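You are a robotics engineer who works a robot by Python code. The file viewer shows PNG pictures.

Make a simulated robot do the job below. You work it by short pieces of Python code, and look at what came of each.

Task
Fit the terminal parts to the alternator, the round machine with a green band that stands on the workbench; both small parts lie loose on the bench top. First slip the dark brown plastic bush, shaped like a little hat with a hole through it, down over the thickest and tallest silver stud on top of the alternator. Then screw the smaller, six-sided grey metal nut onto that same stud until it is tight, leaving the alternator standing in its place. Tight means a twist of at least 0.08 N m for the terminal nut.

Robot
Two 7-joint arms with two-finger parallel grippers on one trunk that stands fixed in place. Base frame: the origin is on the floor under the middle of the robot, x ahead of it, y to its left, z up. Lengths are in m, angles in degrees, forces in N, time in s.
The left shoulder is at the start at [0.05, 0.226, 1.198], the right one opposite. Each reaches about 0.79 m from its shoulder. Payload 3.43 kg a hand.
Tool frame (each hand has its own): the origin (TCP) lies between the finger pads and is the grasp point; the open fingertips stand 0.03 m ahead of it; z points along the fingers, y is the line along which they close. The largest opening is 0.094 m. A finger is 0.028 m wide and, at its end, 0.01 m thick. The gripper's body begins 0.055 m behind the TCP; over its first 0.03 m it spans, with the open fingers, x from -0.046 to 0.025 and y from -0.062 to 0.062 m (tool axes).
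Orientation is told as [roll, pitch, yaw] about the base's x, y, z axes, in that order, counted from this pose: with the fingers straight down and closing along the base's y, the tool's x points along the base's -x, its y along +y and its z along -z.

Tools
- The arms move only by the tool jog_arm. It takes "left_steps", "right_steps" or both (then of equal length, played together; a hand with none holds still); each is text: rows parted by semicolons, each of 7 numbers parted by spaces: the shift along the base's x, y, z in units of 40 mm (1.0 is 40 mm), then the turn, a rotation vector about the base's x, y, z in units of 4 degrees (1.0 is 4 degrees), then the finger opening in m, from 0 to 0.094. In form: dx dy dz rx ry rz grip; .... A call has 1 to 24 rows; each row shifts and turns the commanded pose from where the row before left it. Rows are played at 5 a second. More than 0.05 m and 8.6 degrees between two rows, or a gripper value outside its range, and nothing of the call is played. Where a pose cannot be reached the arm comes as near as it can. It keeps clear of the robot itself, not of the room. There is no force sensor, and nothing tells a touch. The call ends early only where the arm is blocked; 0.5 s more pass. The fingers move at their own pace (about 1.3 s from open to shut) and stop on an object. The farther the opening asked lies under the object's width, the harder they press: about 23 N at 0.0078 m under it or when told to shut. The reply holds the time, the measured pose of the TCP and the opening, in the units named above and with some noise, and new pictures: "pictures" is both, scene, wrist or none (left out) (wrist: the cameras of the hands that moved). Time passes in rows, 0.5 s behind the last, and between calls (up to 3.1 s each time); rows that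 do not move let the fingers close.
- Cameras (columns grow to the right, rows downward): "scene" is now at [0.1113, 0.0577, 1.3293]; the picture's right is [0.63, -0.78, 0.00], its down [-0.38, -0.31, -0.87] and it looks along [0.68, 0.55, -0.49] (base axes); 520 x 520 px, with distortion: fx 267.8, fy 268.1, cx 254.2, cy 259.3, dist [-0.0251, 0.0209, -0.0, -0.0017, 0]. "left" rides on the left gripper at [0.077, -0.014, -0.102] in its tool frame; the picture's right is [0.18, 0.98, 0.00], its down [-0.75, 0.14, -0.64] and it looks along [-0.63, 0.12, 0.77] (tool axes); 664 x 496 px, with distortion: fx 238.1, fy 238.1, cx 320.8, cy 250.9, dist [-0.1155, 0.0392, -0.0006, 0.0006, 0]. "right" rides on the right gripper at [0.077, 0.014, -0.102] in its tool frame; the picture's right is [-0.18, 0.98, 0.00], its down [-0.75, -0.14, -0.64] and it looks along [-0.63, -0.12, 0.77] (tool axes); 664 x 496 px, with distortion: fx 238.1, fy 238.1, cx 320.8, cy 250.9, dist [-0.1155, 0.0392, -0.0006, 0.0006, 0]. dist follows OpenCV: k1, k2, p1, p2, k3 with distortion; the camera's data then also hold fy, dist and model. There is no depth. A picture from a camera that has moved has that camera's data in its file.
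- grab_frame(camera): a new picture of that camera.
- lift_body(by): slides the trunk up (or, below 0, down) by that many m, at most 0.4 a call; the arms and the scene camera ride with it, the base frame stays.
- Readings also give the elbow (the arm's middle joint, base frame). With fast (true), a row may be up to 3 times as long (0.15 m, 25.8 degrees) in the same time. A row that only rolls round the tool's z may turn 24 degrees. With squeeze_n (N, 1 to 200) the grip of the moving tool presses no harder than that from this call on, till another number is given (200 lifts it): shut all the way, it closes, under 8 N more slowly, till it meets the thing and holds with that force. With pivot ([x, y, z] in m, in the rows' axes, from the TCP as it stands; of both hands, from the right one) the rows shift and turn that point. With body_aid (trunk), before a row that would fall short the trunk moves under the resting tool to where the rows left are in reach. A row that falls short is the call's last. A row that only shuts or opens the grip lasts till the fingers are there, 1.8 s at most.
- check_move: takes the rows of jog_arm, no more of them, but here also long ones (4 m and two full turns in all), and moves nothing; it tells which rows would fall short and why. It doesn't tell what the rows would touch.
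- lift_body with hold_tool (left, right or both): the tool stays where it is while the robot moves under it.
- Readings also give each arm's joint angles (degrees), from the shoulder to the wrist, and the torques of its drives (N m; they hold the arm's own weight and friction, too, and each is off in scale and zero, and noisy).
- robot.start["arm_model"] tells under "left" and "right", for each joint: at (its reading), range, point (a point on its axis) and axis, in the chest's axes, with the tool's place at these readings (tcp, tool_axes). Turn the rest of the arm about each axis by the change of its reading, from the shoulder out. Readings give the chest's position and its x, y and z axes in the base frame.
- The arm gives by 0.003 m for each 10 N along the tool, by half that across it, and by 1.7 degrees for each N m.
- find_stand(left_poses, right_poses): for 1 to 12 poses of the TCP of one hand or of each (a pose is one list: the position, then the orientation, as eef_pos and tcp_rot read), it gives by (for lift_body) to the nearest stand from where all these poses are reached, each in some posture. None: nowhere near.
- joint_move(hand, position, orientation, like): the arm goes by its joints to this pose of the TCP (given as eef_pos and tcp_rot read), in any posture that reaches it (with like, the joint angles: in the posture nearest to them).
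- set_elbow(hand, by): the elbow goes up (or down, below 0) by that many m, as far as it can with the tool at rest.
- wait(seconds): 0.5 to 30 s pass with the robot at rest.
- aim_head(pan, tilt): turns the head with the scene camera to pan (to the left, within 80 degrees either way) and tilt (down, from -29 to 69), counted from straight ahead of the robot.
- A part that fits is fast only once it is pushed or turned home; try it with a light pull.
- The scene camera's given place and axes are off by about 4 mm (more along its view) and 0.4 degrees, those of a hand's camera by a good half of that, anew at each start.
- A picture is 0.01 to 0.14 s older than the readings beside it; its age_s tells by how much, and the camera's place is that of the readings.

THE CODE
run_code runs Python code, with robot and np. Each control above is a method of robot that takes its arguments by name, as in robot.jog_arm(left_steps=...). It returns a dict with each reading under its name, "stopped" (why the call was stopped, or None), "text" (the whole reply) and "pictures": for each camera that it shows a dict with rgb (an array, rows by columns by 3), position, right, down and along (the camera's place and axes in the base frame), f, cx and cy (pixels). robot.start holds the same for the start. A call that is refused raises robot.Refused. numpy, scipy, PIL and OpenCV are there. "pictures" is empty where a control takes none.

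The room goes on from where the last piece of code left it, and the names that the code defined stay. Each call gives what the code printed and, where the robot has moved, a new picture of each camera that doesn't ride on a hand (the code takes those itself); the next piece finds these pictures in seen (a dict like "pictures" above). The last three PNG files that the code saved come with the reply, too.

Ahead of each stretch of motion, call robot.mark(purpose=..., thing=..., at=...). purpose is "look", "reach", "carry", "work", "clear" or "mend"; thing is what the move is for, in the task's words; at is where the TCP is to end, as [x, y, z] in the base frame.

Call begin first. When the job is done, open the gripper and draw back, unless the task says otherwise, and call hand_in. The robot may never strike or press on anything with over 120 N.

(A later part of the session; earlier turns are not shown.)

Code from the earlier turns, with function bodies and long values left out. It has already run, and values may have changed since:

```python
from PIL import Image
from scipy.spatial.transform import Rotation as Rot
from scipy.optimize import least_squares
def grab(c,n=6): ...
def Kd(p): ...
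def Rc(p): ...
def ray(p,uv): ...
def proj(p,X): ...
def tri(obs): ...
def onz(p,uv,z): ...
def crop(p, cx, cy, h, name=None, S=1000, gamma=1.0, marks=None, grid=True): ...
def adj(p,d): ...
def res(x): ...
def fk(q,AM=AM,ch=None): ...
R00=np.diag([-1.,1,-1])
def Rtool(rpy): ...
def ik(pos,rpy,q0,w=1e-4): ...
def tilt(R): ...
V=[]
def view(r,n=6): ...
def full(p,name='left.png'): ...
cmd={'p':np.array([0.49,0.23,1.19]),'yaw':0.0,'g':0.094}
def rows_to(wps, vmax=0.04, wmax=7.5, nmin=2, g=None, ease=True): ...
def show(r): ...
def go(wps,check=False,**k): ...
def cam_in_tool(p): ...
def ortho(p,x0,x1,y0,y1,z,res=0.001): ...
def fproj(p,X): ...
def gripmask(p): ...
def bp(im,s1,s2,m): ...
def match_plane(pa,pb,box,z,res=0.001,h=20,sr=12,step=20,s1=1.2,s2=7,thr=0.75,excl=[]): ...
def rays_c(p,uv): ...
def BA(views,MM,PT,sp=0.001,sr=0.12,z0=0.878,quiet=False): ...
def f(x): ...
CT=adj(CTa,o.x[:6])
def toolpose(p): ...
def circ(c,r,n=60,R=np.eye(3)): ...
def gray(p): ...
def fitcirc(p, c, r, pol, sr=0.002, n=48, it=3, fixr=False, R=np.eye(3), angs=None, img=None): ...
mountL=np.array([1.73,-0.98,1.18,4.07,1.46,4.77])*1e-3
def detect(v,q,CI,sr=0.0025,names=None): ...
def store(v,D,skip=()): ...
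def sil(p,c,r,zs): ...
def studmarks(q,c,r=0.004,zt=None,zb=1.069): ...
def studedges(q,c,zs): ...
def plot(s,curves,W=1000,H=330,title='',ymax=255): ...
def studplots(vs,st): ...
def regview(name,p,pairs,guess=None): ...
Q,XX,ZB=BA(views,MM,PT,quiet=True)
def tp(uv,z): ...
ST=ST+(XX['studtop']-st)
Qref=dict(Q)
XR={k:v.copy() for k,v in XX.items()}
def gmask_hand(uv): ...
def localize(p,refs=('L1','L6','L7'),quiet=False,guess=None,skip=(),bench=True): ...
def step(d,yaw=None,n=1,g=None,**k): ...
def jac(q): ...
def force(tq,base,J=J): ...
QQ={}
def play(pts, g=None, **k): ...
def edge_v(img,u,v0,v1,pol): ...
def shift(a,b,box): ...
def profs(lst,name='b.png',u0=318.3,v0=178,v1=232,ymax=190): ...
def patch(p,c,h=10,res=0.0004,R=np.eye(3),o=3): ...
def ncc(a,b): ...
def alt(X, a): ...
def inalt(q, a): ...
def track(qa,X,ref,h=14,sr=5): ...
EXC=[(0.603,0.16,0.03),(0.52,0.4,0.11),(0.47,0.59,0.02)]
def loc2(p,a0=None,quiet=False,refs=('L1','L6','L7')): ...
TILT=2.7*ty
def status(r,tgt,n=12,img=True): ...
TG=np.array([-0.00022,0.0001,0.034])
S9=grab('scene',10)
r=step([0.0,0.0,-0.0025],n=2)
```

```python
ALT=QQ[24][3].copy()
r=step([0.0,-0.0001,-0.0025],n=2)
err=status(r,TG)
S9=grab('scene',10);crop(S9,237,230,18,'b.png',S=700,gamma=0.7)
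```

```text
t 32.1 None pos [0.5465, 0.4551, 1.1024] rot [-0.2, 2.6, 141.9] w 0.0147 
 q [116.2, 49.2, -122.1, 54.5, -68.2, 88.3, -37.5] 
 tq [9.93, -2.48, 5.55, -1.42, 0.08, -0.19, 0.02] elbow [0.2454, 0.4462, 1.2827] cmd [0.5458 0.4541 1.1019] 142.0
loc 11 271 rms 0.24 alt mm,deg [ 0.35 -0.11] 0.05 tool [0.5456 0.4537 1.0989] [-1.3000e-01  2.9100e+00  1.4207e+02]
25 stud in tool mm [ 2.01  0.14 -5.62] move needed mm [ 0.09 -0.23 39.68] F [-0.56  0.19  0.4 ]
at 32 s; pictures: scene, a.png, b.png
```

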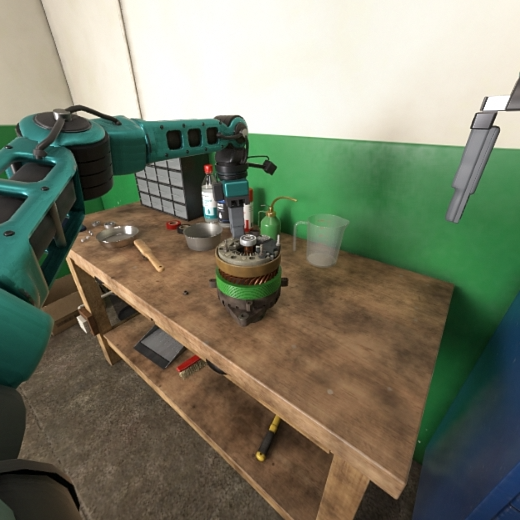

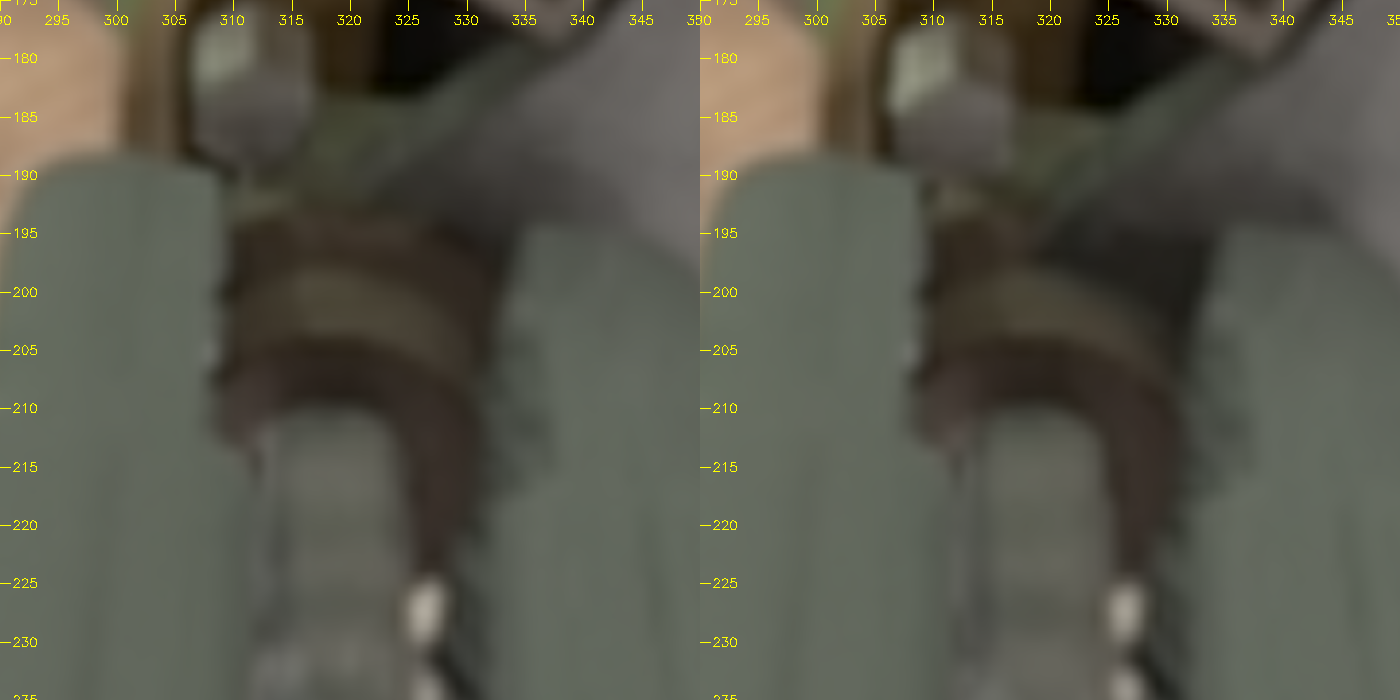

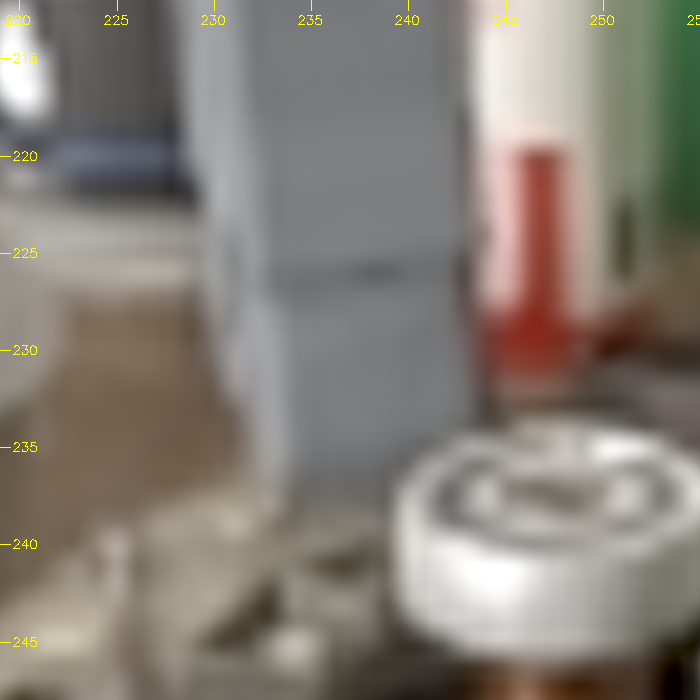

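```python
ALT=QQ[25][3].copy()
r=step([0.0,-0.0001,-0.002],n=2)
err=status(r,TG)
```

```text
t 32.8 None pos [0.5445, 0.4543, 1.1002] rot [-0.2, 2.7, 141.9] w 0.0147 
 q [116.2, 49.5, -122.1, 55.1, -68.3, 88.0, -37.2] 
 tq [9.19, -2.44, 5.43, -1.52, 0.23, -0.19, -0.01] elbow [0.242, 0.445, 1.2826] cmd [0.5458 0.454  1.0999] 142.0
loc 11 270 rms 0.23 alt mm,deg [ 0.34 -0.12] 0.11 tool [0.5448 0.453  1.0974] [ -0.18   2.94 142.05]
26 stud in tool mm [ 2.2  -0.9  -7.09] move needed mm [ 0.78  0.5  41.16] F [-0.59  0.65  1.24]
at 33 s; pictures: scene, a.png
```

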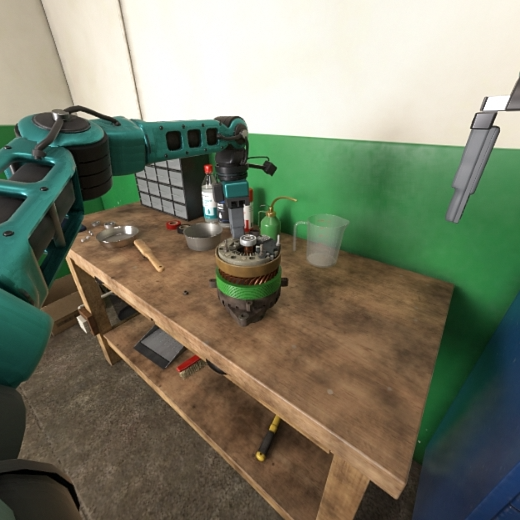

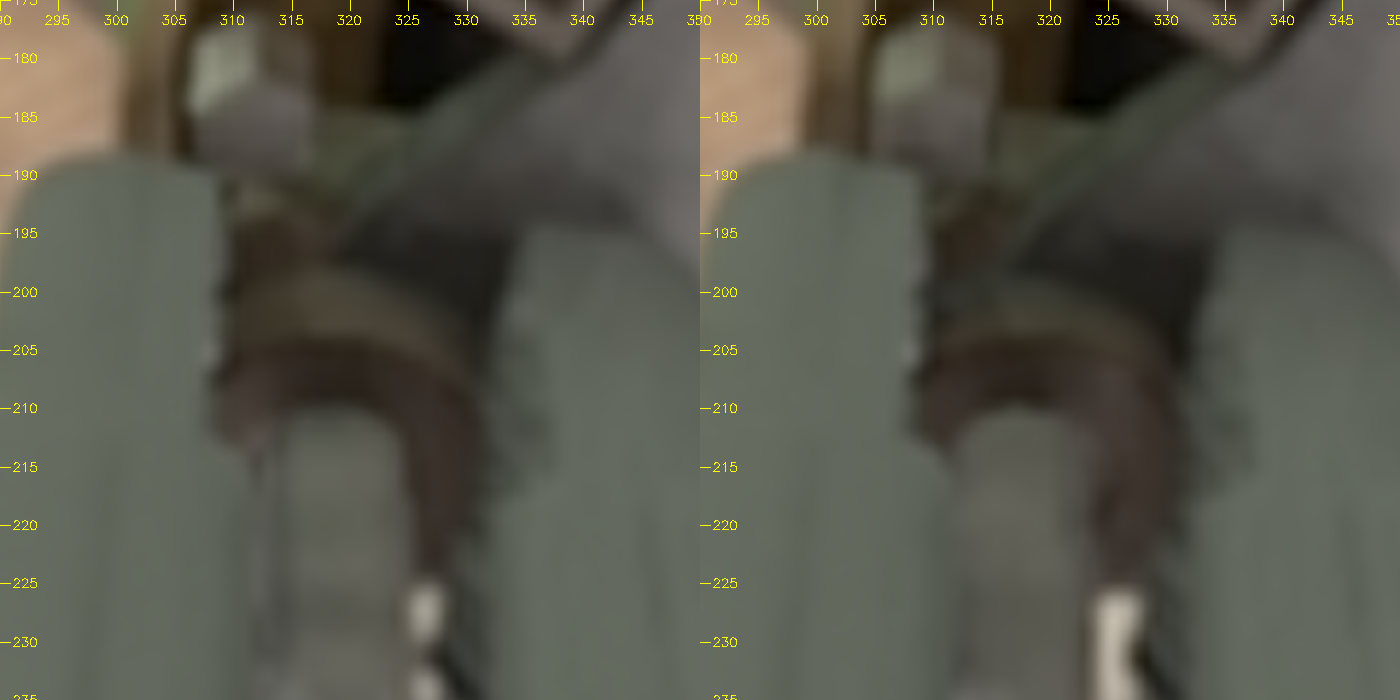

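```python
ALT=QQ[26][3].copy()
r=step([0.0004,0.0003,-0.002],n=2)
err=status(r,TG)
```

```text
t 33.4 None pos [0.5448, 0.4544, 1.1001] rot [-0.2, 3.0, 142.0] w 0.0147 
 q [116.0, 49.4, -122.0, 54.8, -68.2, 88.0, -37.4] 
 tq [7.98, -2.22, 4.41, -1.05, -0.09, -0.41, 0.02] elbow [0.2431, 0.4466, 1.2812] cmd [0.5462 0.4543 1.0979] 142.0
loc 11 269 rms 0.34 alt mm,deg [ 0.32 -0.15] -0.06 tool [0.545  0.4532 1.0973] [-1.1000e-01  3.0700e+00  1.4206e+02]
27 stud in tool mm [ 2.33 -0.58 -7.13] move needed mm [ 0.64  0.27 41.21] F [-1.72 -0.35  5.1 ]
at 33 s; pictures: scene, a.png
```

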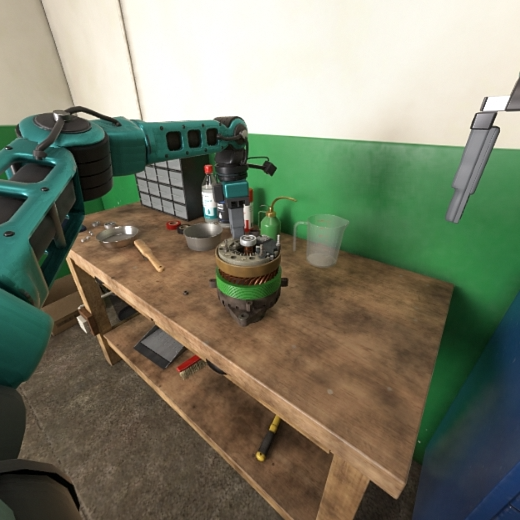

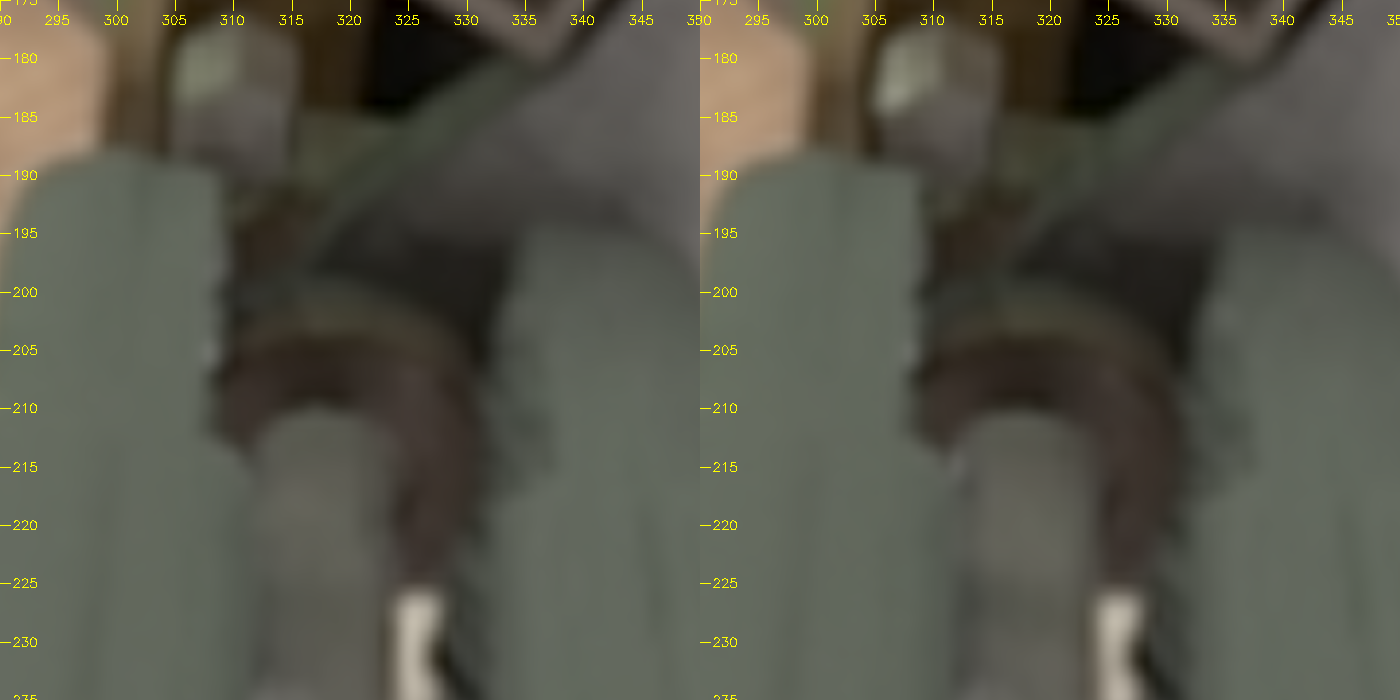

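```python
ALT=QQ[27][3].copy()
robot.mark(purpose="clear",thing="dark brown plastic bush",at=[0.547,0.4535,1.165])
rows=["0 0 %.5f 0 0 0 0.028"%(0.0018/0.04),"0 0 0 0 0 0 0.028","0 0 0 0 0 0 0.028"]
tot=np.array([0.547,0.4535,1.165])-cmd['p']-[0,0,0.0018]
for w in [0.1,0.2,0.25,0.25,0.2]:
    rows.append("%.5f %.5f %.5f %.5f %.5f %.5f 0.028"%(*(tot*w/0.04),*(-TILT*w/4)))
r=robot.jog_arm(left_steps=';'.join(rows));cmd['p']=np.array([0.547,0.4535,1.165]);cmd['g']=0.028;show(r)
err=status(r,TG,img=False)
crop(V[-1],320,185,30,'a.png',gamma=0.7)
S9=grab('scene',12);crop(S9,237,230,18,'b.png',S=700,gamma=0.7)
full(V[-1])
```

```text
t 35.4 None pos [0.547, 0.4542, 1.1653] rot [0.2, 0.2, 141.9] w 0.0277 
 q [119.4, 43.1, -120.6, 43.9, -68.3, 98.6, -41.3] 
 tq [11.0, -2.64, 4.51, -1.42, 0.03, 0.02, 0.0] elbow [0.2596, 0.4193, 1.3049] cmd [0.547  0.4535 1.165 ] 142.0
loc 13 306 rms 0.15 alt mm,deg [ 0.14 -0.17] 0.09 tool [0.5461 0.4535 1.1622] [  0.23   0.41 142.09]
28 stud in tool mm [ 0.59  0.26 57.68] move needed mm [  0.62  -0.8  -23.67] F [ 0.49 -0.22  0.71]
at 35 s; pictures: scene, a.png, b.png, left.png
```

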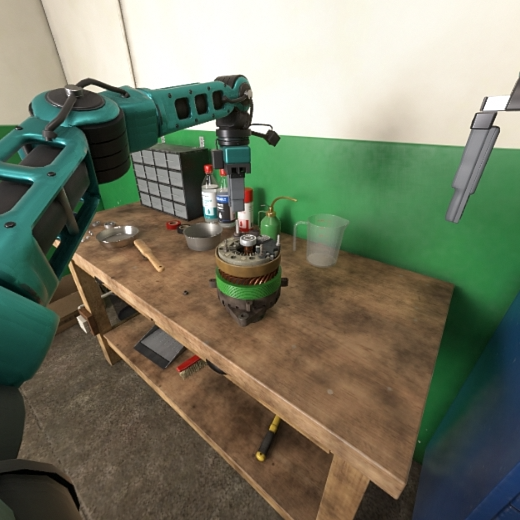

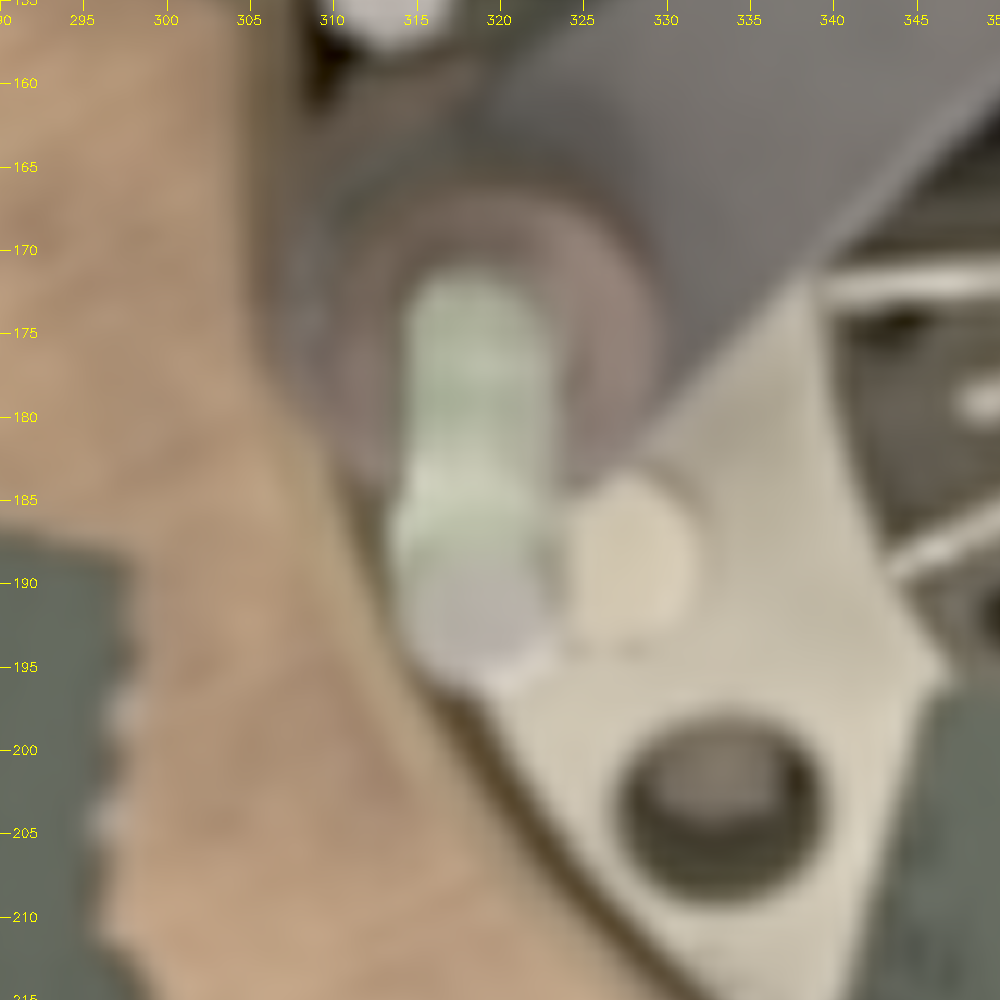

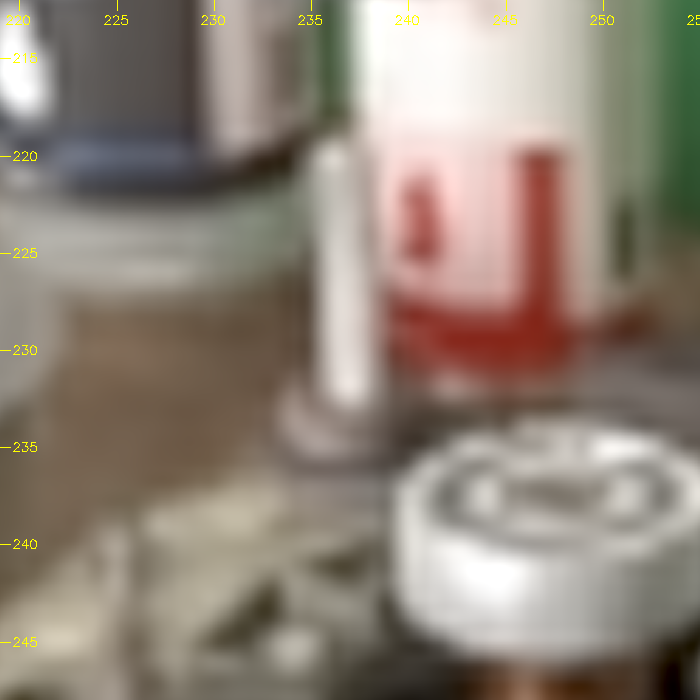

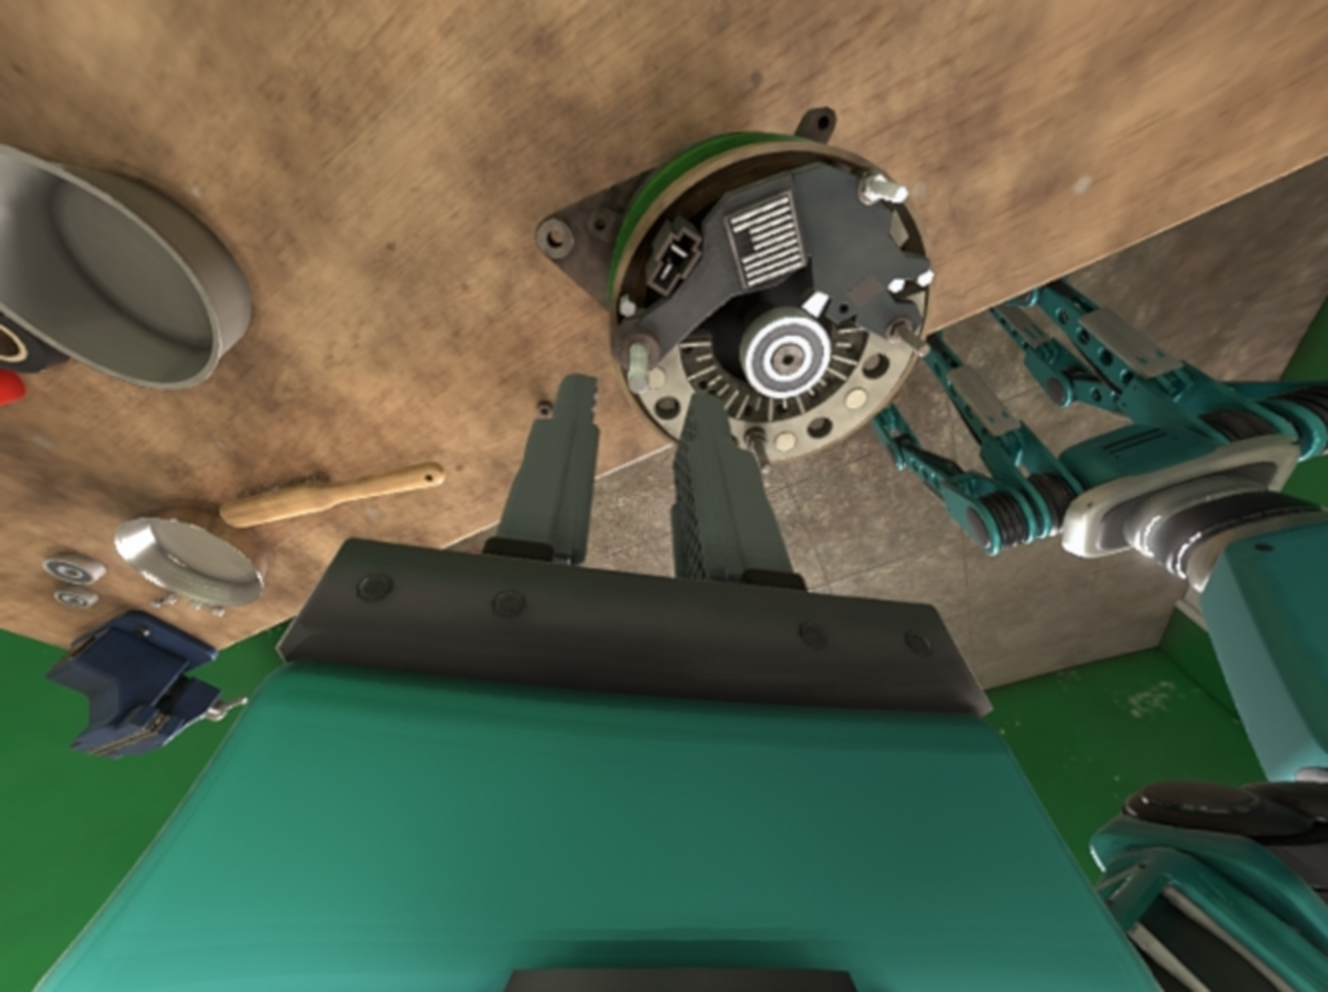

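```python
q,Rt,t,a=QQ[28];ALT=a.copy();s=alt(ST,a)[0]
ims=[crop(q,319,180,18,S=650,gamma=0.7,marks=np.vstack([fproj(q,circ([s[0],s[1],z],0.0081,40)),fproj(q,circ([s[0],s[1],z],0.004,24))])) for z in (1.071,1.074)]
Image.fromarray(np.hstack(ims)).save('a.png')
n0=XR['nut'];ims=[]
for qq in [Qref['L1'],Qref['L6'],QQ[15][0],QQ[27][0],QQ[28][0]]:
    im=ortho(qq,n0[0]-0.015,n0[0]+0.015,n0[1]-0.015,n0[1]+0.015,0.8825,0.0001)[0][:300,:300];ims.append((np.clip(im/255,0,1)**0.7*255).astype(np.uint8))
Image.fromarray(np.hstack(ims)).save('b.png')
wp=[([0.505,0.535,1.155],205),([0.474,0.582,1.07],265),([0.47,0.588,0.955],315)]
go(wp,check=True,wmax=8.2)
```

```text
23 every row is in reach
at 35 s; pictures: scene, a.png, b.png
```

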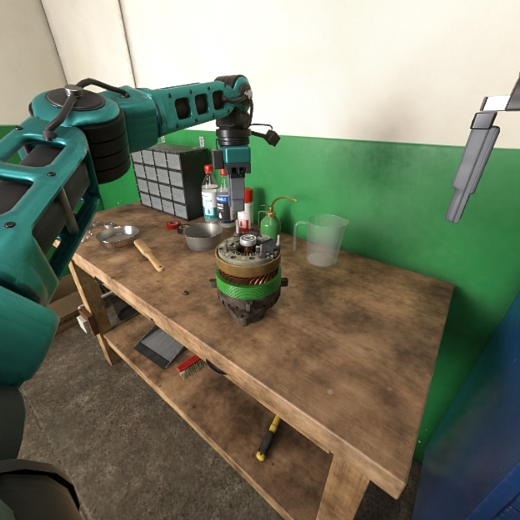

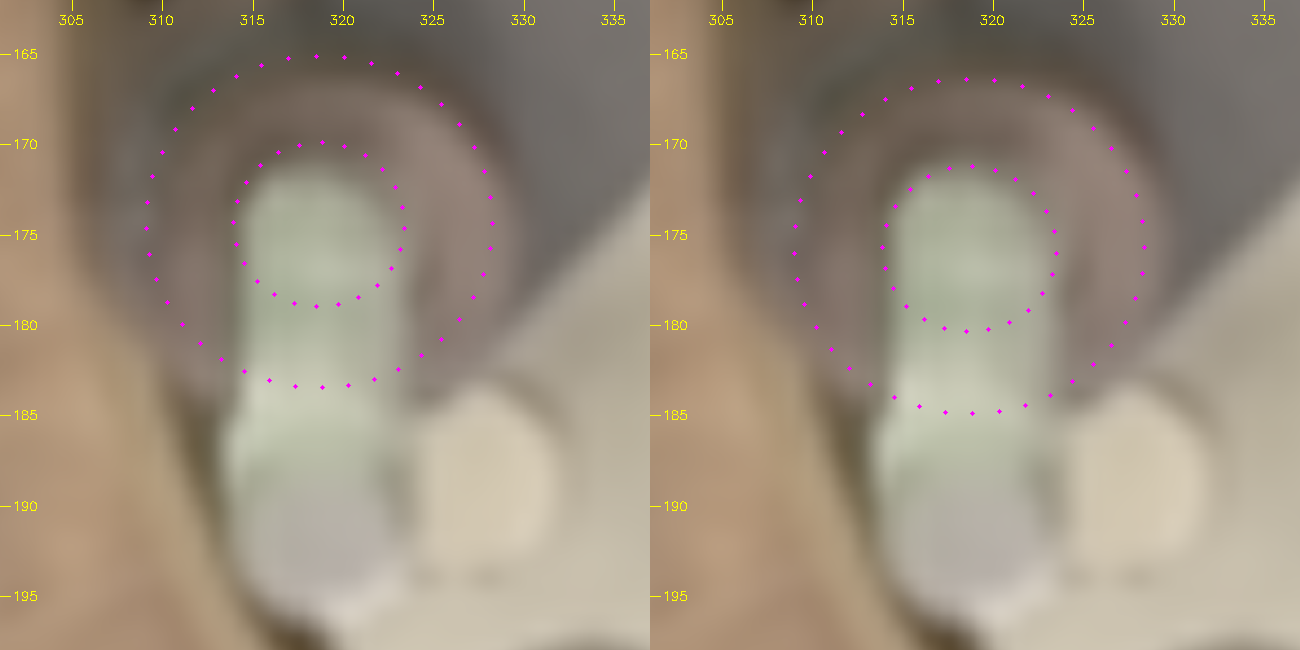

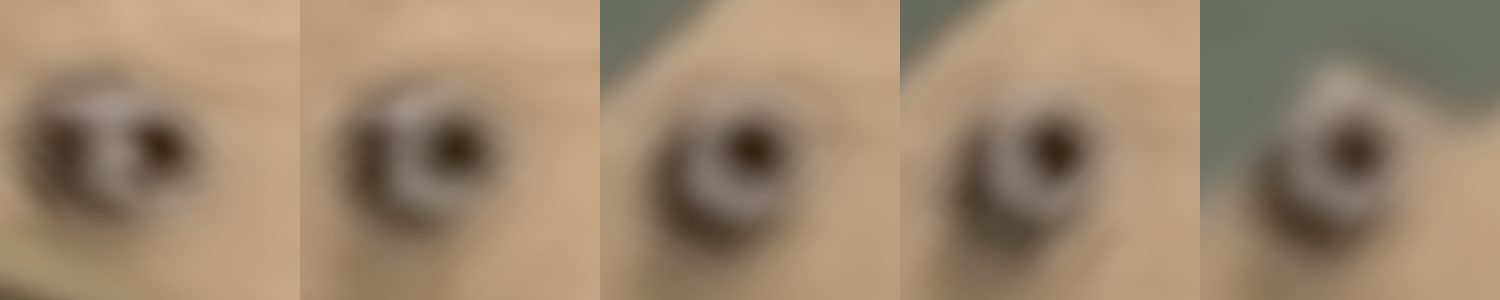

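```python
robot.mark(purpose="reach",thing="six-sided grey metal nut",at=[0.47,0.588,0.91])
r=go(wp,wmax=8.2,g=0.028)
p=view(r,12);full(p)
uv=proj(p,[0.4698,0.588,0.882]);print(uv);crop(p,*uv,20,'a.png',gamma=0.7)
```

```text
t 40.5 None pos [0.4718, 0.5877, 0.9544] rot [-0.1, 0.2, -45.0] w 0.0277 
 q [101.1, 62.7, -124.8, 50.2, -69.6, 74.6, 118.2] 
 tq [9.03, -1.89, 5.12, -1.52, -0.04, 0.08, -0.02] elbow [0.2035, 0.4883, 1.2172] cmd [0.47  0.588 0.955] 315.0
[321.7426433  182.47191405]
at 41 s; pictures: scene, left.png, a.png
```

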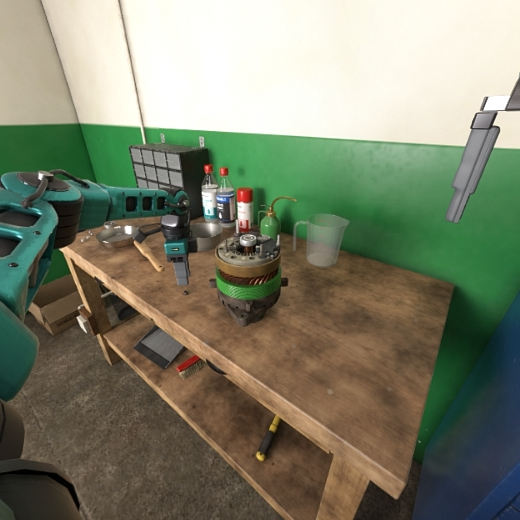

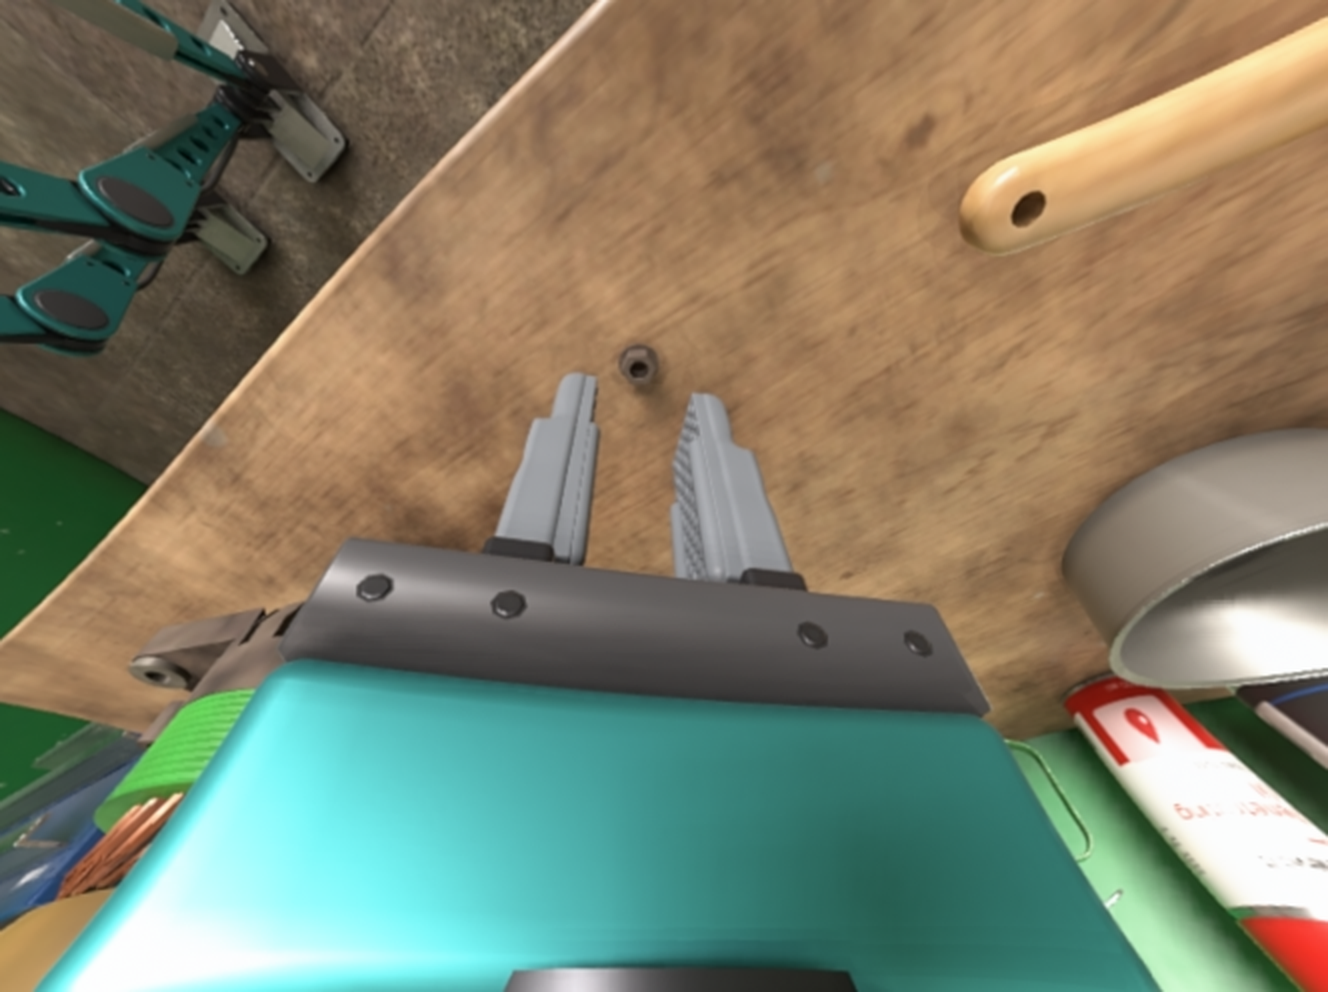

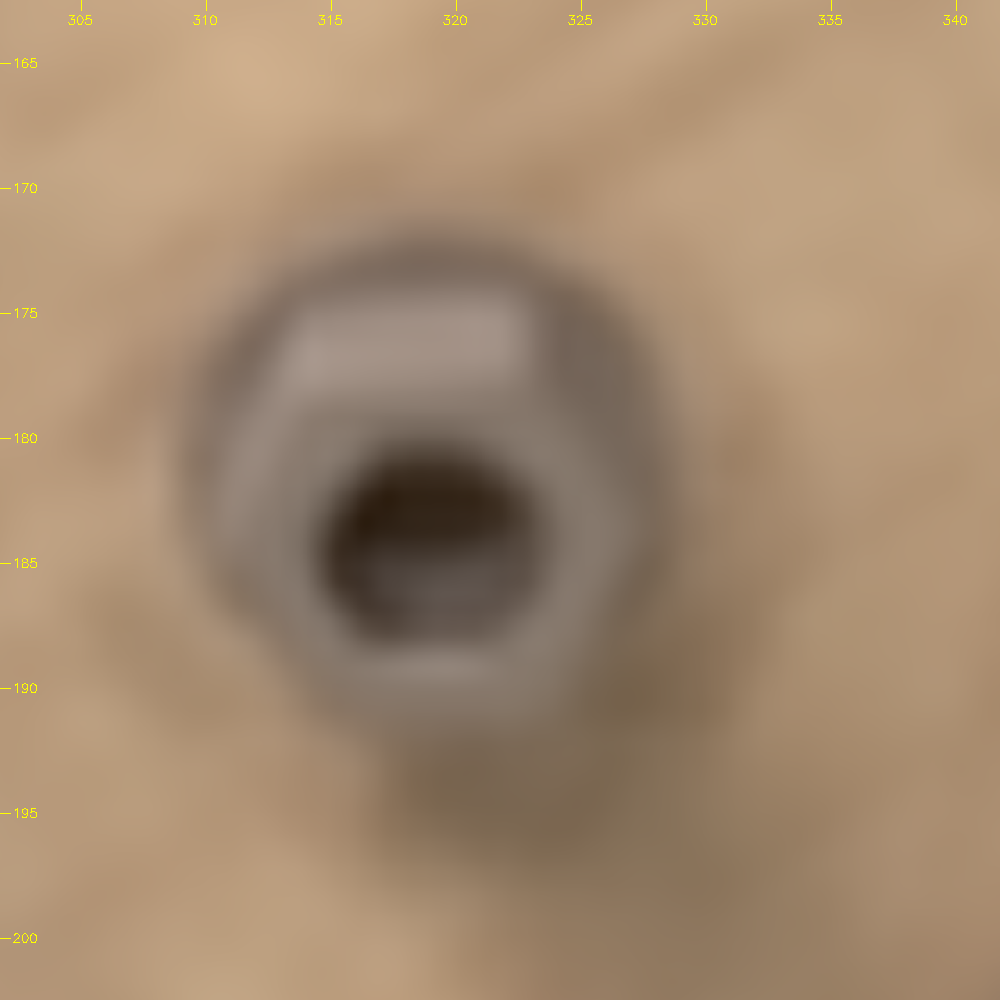

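```python
def locbench(p,refs,bx,res=0.0008,quiet=False):
    q0_=adj(p,mountL);q=q0_;x=np.zeros(6)
    for it in range(2):
        Bm=[]
        for rf in refs:
            m=match_plane(rf,q,bx,ZB,res=res,excl=EXC+[(0.47,0.588,0.022)],s1=1.8,s2=9,sr=8,step=18,thr=0.7)
            if len(m):
                d=rays_c(rf,m[:,:2])@Rc(rf);X=rf['position']+d*((ZB-rf['position'][2])/d[:,2])[:,None];Bm.append(np.c_[X,m[:,2:]])
        Bm=np.vstack(Bm)
        def f(x):
            e=(fproj(adj(q0_,x),Bm[:,:3])-Bm[:,3:]).ravel()/0.5
            return np.r_[x[:3]/0.0012,x[3:]/np.radians(0.12),np.sign(e)*np.sqrt(np.log1p(e*e))]
        o=least_squares(f,x,x_scale=1e-3);x=o.x;q=adj(q0_,x)
    Rt,t=toolpose(q)
    print('bench loc',len(Bm),'med err',np.median(np.abs(fproj(q,Bm[:,:3])-Bm[:,3:])).round(2),(x*1000).round(1),'tool',t.round(4),Rot.from_matrix(Rt@R00).as_euler('xyz',degrees=True).round(2))
    return q,Rt,t
nb=(0.385,0.66,0.44,0.78)
q,Rt,t=QQ[29]=locbench(V[29],[Qref['L6'],Qref['L7'],QQ[27][0],QQ[28][0]],nb)
def hexpts(c,af,ang,n=6):
    # ang: direction of one flat's normal
    cs=np.array([[np.cos(np.radians(ang+30+60*k)),np.sin(np.radians(ang+30+60*k)),0] for k in range(7)])*af/np.sqrt(3)
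    return np.array([np.array(c)+cs[k]+(cs[k+1]-cs[k])*s for k in range(6) for s in np.arange(n)/n])
for H in (0.007,0.008,0.009): print(H,onz(q,(319.0,184.7),ZB+H).round(5))
print('flange',onz(q,(318.9,181.3),ZB+0.001).round(5),np.linalg.norm(onz(q,(309,181.3),ZB+0.001)-onz(q,(328.8,181.3),ZB+0.001)))
a_,b_=onz(q,(313.7,174.9),ZB+0.002),onz(q,(323,174.1),ZB+0.002);print('flat',np.linalg.norm(a_-b_),np.degrees(np.arctan2(*(b_-a_)[[1,0]])))
NC=onz(q,(319.0,184.7),ZB+0.008);ang=np.degrees(np.arctan2(*(b_-a_)[[1,0]]))+90
mk=np.vstack([fproj(q,hexpts(NC,0.012,ang)),fproj(q,hexpts(NC-[0,0,0.0062],0.012,ang)),fproj(q,circ(NC,0.0036,24)),fproj(q,circ(NC-[0,0,0.0068],0.0083,48))])
crop(q,319,182,14,'a.png',gamma=0.7,marks=mk)
im=ortho(q,NC[0]-0.015,NC[0]+0.015,NC[1]-0.015,NC[1]+0.015,NC[2],0.00004)[0];Image.fromarray((np.clip((im-30)/150,0,1)**0.8*255).astype(np.uint8)).save('b.png')
```

```text
bench loc 409 med err 0.14 [-0.3  0.4  0.  -1.7  1.1  1.2] tool [0.471  0.5866 0.9518] [ 3.000e-02  1.000e-01 -4.487e+01]
0.007 [0.47032 0.58775 0.88311]
0.008 [0.46995 0.588   0.88411]
0.009 [0.46958 0.58826 0.88511]
flange [0.47012 0.58779 0.87711] 0.015559711011171116
flat 0.007170141395484819 60.318738569849636
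at 41 s; pictures: a.png, b.png
```

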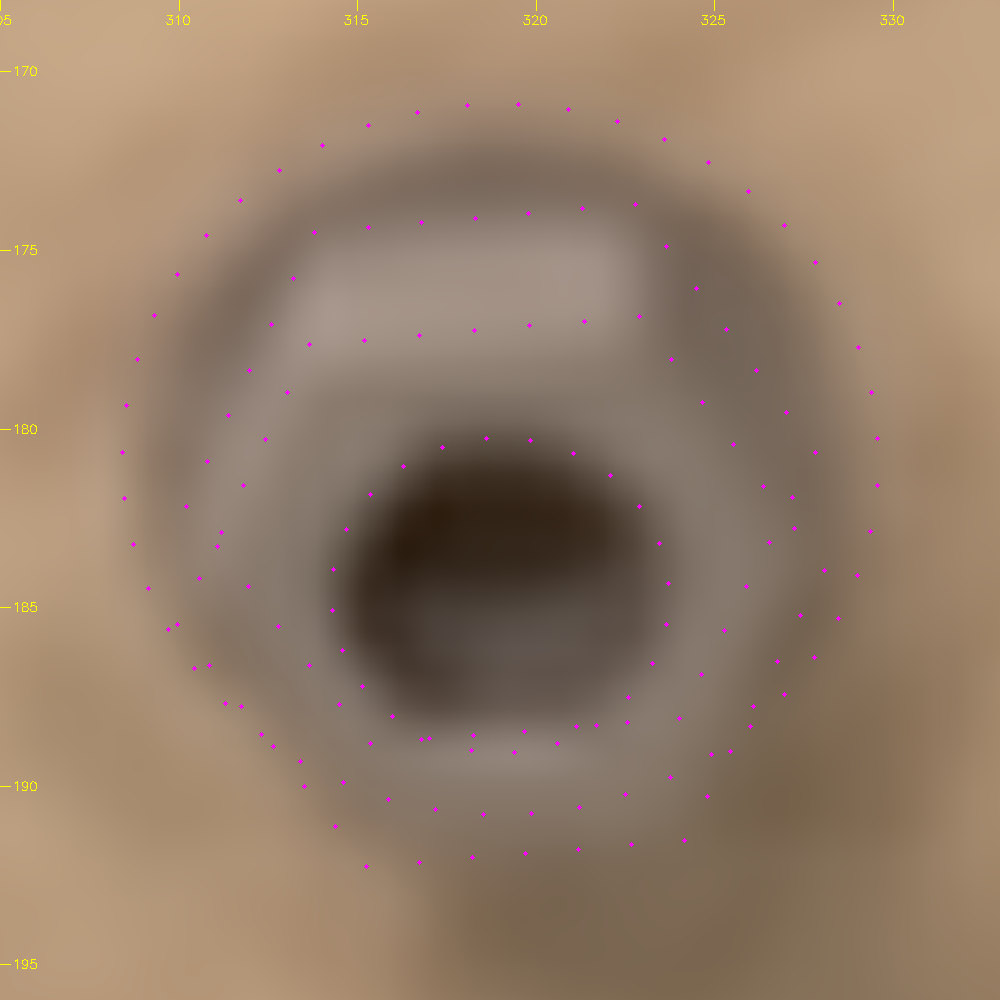

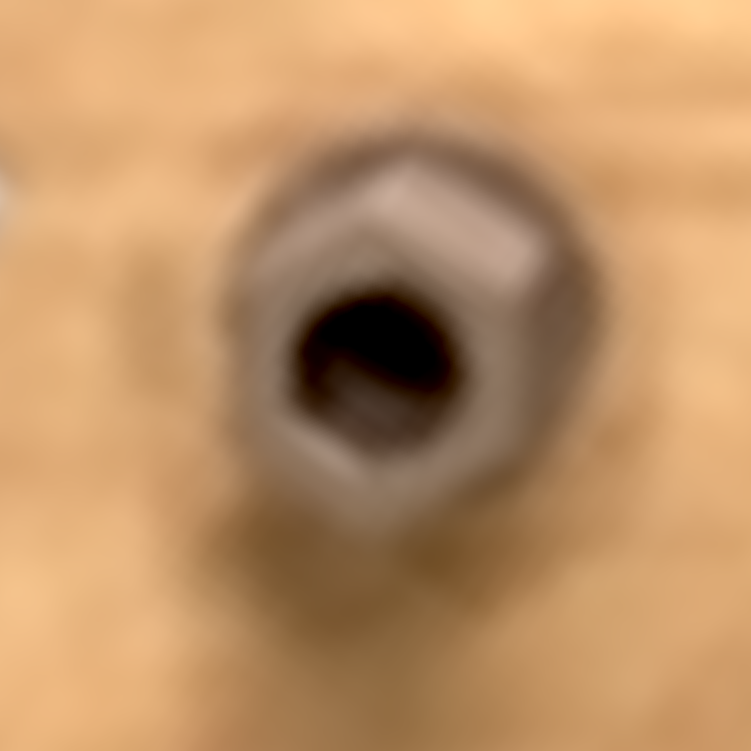

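```python
NC=np.array([0.47003,0.5879,ZB+0.008])
d=np.array([NC[0],NC[1],ZB+0.0333])-t;print(d)
r=go([(cmd['p']+d,300.2)],g=0.024,vmax=0.012)
p=view(r,12)
q,Rt,t=QQ[30]=locbench(p,[Qref['L6'],QQ[27][0],QQ[29][0]],nb)
print('nut top in tool',(Rt.T@(NC-t)*1000).round(2),'move',((NC-t)*1000).round(2),'tips above bench',(t[2]-0.03-ZB)*1000)
def nutmarks(q,NC,ang,H=0.008,af=0.012):
    return np.vstack([fproj(q,hexpts(NC,af,ang)),fproj(q,hexpts(NC-[0,0,H-0.002],af,ang)),fproj(q,circ(NC,0.0035,24)),fproj(q,circ(NC-[0,0,H-0.001],0.0078,48))])
Image.fromarray(np.hstack([crop(q,319,211,20,S=750,gamma=0.7),crop(q,319,211,20,S=750,gamma=0.7,marks=nutmarks(q,NC,30.3))])).save('a.png')
```

```text
[-0.00101682  0.00131827 -0.04238422]
t 41.7 None pos [0.4679, 0.5892, 0.9119] rot [-0.2, 0.1, -59.8] w 0.0239 
 q [93.4, 61.3, -123.0, 47.3, -67.5, 69.9, 101.6] 
 tq [9.11, -0.42, 4.54, -1.52, -0.08, -0.06, 0.03] elbow [0.2123, 0.4845, 1.1973] cmd [0.469  0.5893 0.9126] 300.2
bench loc 315 med err 0.13 [-1.7  0.3  0.8 -2.4  1.3  2.5] tool [0.4688 0.5876 0.9089] [ -0.12   0.14 -59.75]
nut top in tool [-0.43  1.23 24.8 ] move [  1.2    0.28 -24.81] tips above bench 2.8053579150199015
at 42 s; pictures: scene, a.png
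```

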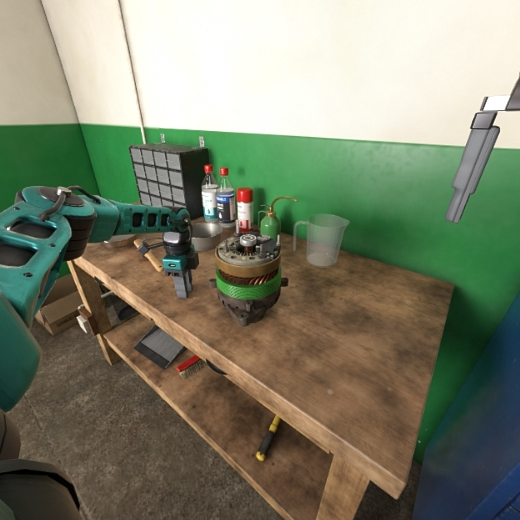

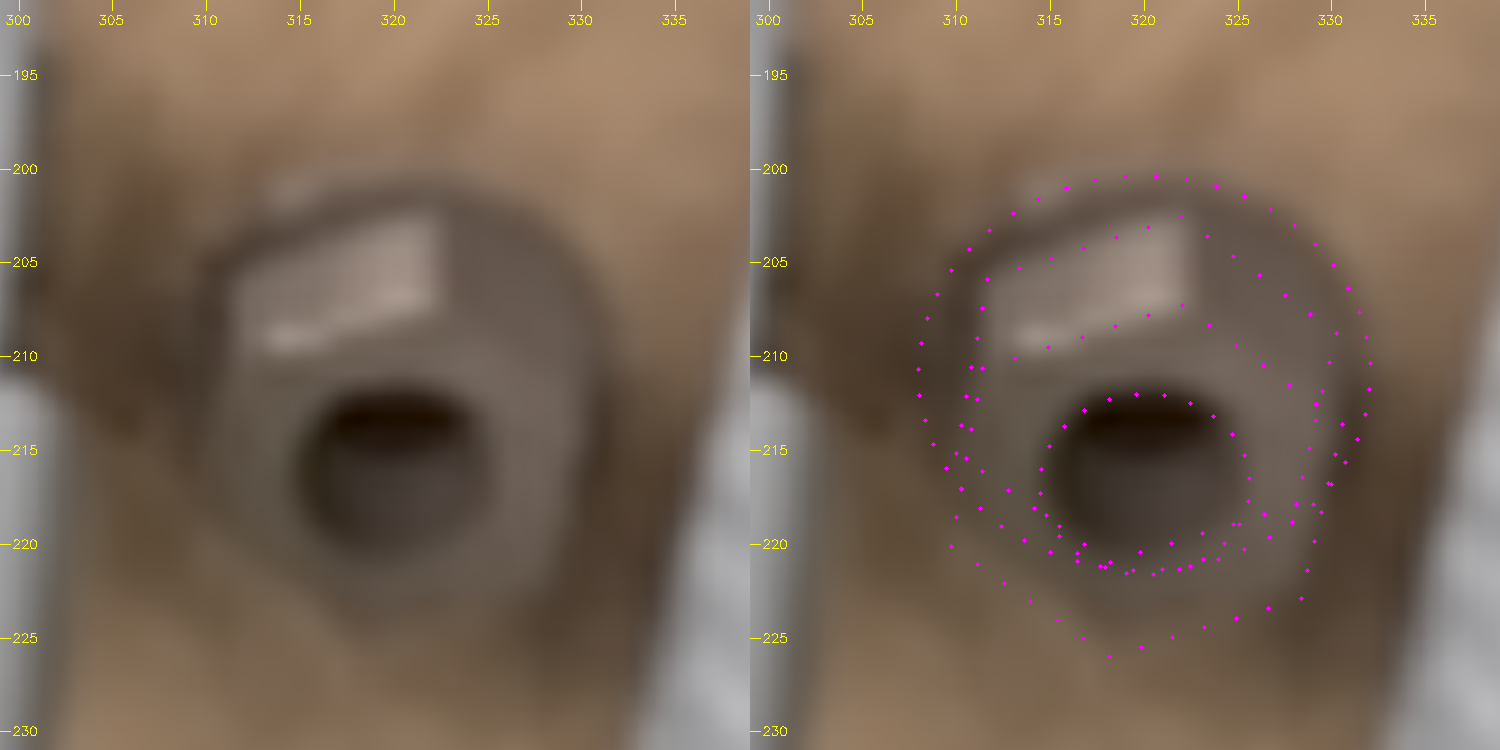

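```python
d=np.array([0.001,0.0004,-0.0001])
r=robot.jog_arm(left_steps="%.5f %.5f %.5f 0 0 0 0.02; 0 0 0 0 0 0 0; 0 0 0 0 0 0 0; 0 0 0 0 0 0 0"%tuple(d/0.04),squeeze_n=12)
cmd['p']=cmd['p']+d;cmd['g']=0.0;show(r)
p=view(r,12)
q,Rt,t=QQ[31]=locbench(p,[Qref['L6'],QQ[29][0],QQ[30][0]],nb)
print('nut top in tool',(Rt.T@(NC-t)*1000).round(2),'tips above bench',(t[2]-0.03-ZB)*1000)
Image.fromarray(np.hstack([crop(q,319,211,20,S=750,gamma=0.7),crop(q,319,211,20,S=750,gamma=0.7,marks=nutmarks(q,NC,30.3))])).save('a.png')
```

```text
t 43.6 None pos [0.4696, 0.5894, 0.9112] rot [-0.1, 0.1, -59.8] w 0.0118 
 q [93.3, 61.0, -122.9, 46.9, -67.4, 69.9, 101.4] 
 tq [8.75, -0.34, 4.5, -1.82, 0.02, 0.01, 0.01] elbow [0.2115, 0.4823, 1.1955] cmd [0.47   0.5897 0.9125] 300.2
bench loc 351 med err 0.07 [-0.4  0.4  0.5 -0.5  2.1  3.8] tool [0.4697 0.5878 0.9091] [ -0.09   0.11 -59.78]
nut top in tool [-0.07  0.37 24.97] tips above bench 2.9686045376806636
at 44 s; pictures: scene, a.png
```

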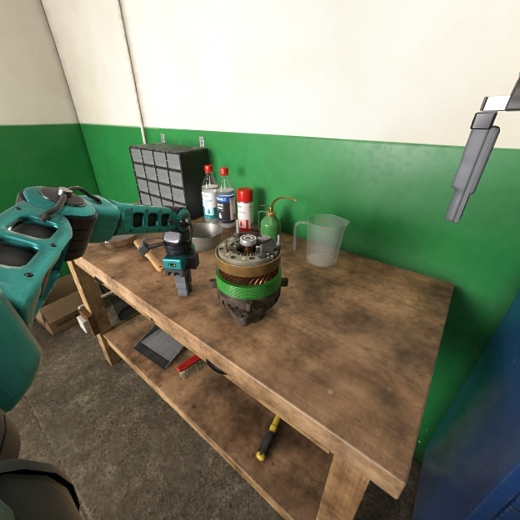

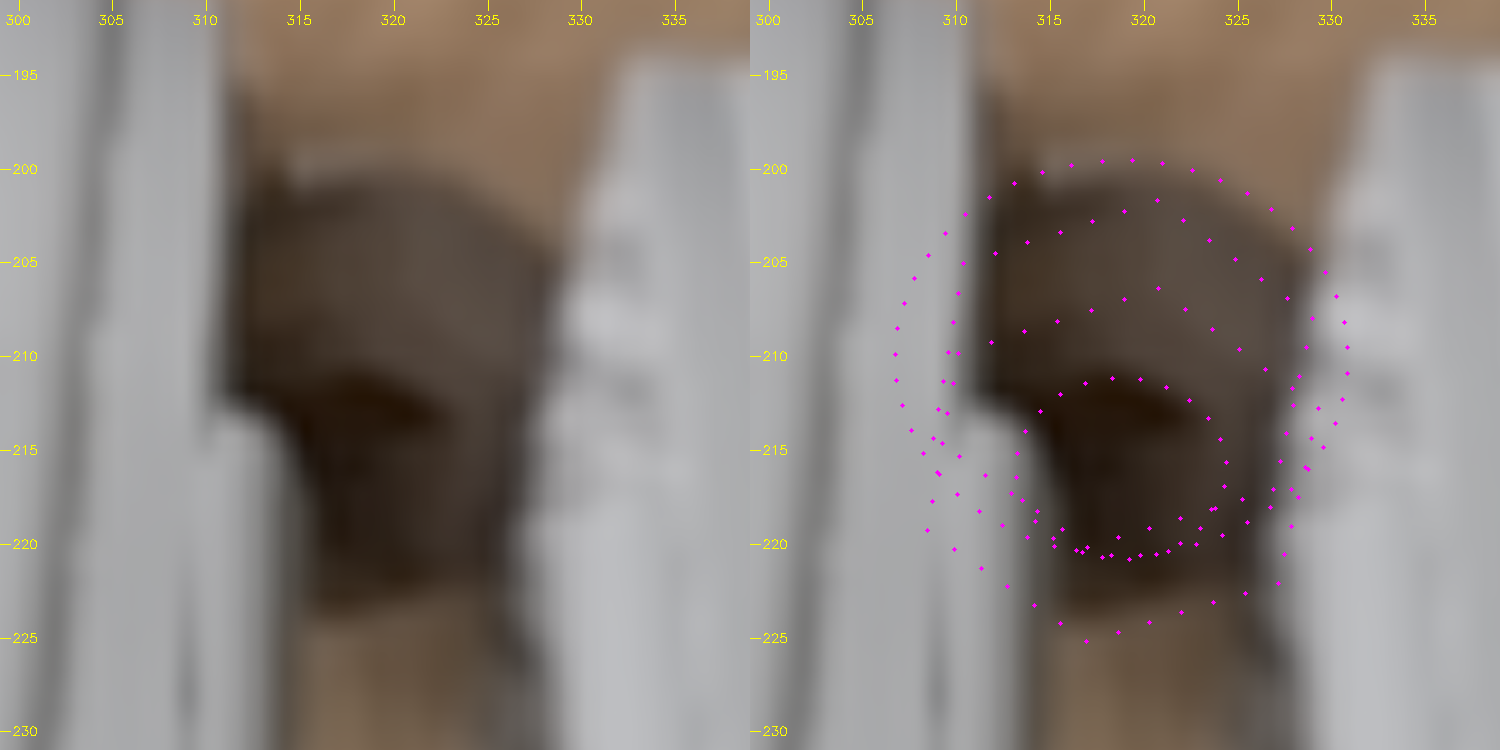

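```python
robot.mark(purpose="carry",thing="six-sided grey metal nut",at=[0.547,0.4535,1.139])
wp=[([0.471,0.588,1.0],306),([0.485,0.563,1.13],322),([0.525,0.495,1.17],337),([0.5472,0.4535,1.16],345)]
rows,_,_=rows_to(wp);ck=robot.check_move(left_steps=';'.join(rows))['text'];print(ck)
if 'every row' in ck:
    r=go(wp)
    NT=np.array([0.0001,0.0,0.033])
    err=status(r,NT,img=False);full(V[-1])
    q,Rt,t,a=QQ[len(V)-1]
    Image.fromarray(np.hstack([crop(q,319,203,27,S=750,gamma=0.7),crop(q,319,203,27,S=750,gamma=0.7,marks=np.vstack([studmarks(q,alt(ST,a)[0],zb=1.074),nutmarks(CT|{'dist':q['dist']},NT-[0,0,0.008],30,H=-0.008)[:36]]))])).save('a.png')
```

```text
every row is in reach
t 46.3 None pos [0.5459, 0.454, 1.1601] rot [-0.1, 0.1, -15.1] w 0.0118 
 q [119.1, 43.4, -120.1, 44.7, -69.0, 98.6, 162.2] 
 tq [10.97, -2.57, 4.82, -1.42, 0.12, -0.05, 0.05] elbow [0.256, 0.4199, 1.3] cmd [0.5472 0.4535 1.16  ] 345.0
loc 13 402 rms 0.3 alt mm,deg [0.25 0.62] 0.08 tool [0.5464 0.4535 1.1583] [ -0.04   0.23 -15.01]
32 stud in tool mm [-0.55 -0.09 53.76] move needed mm [  0.52  -0.25 -20.76] F [0.16 0.14 0.42]
at 46 s; pictures: scene, left.png, a.png
```

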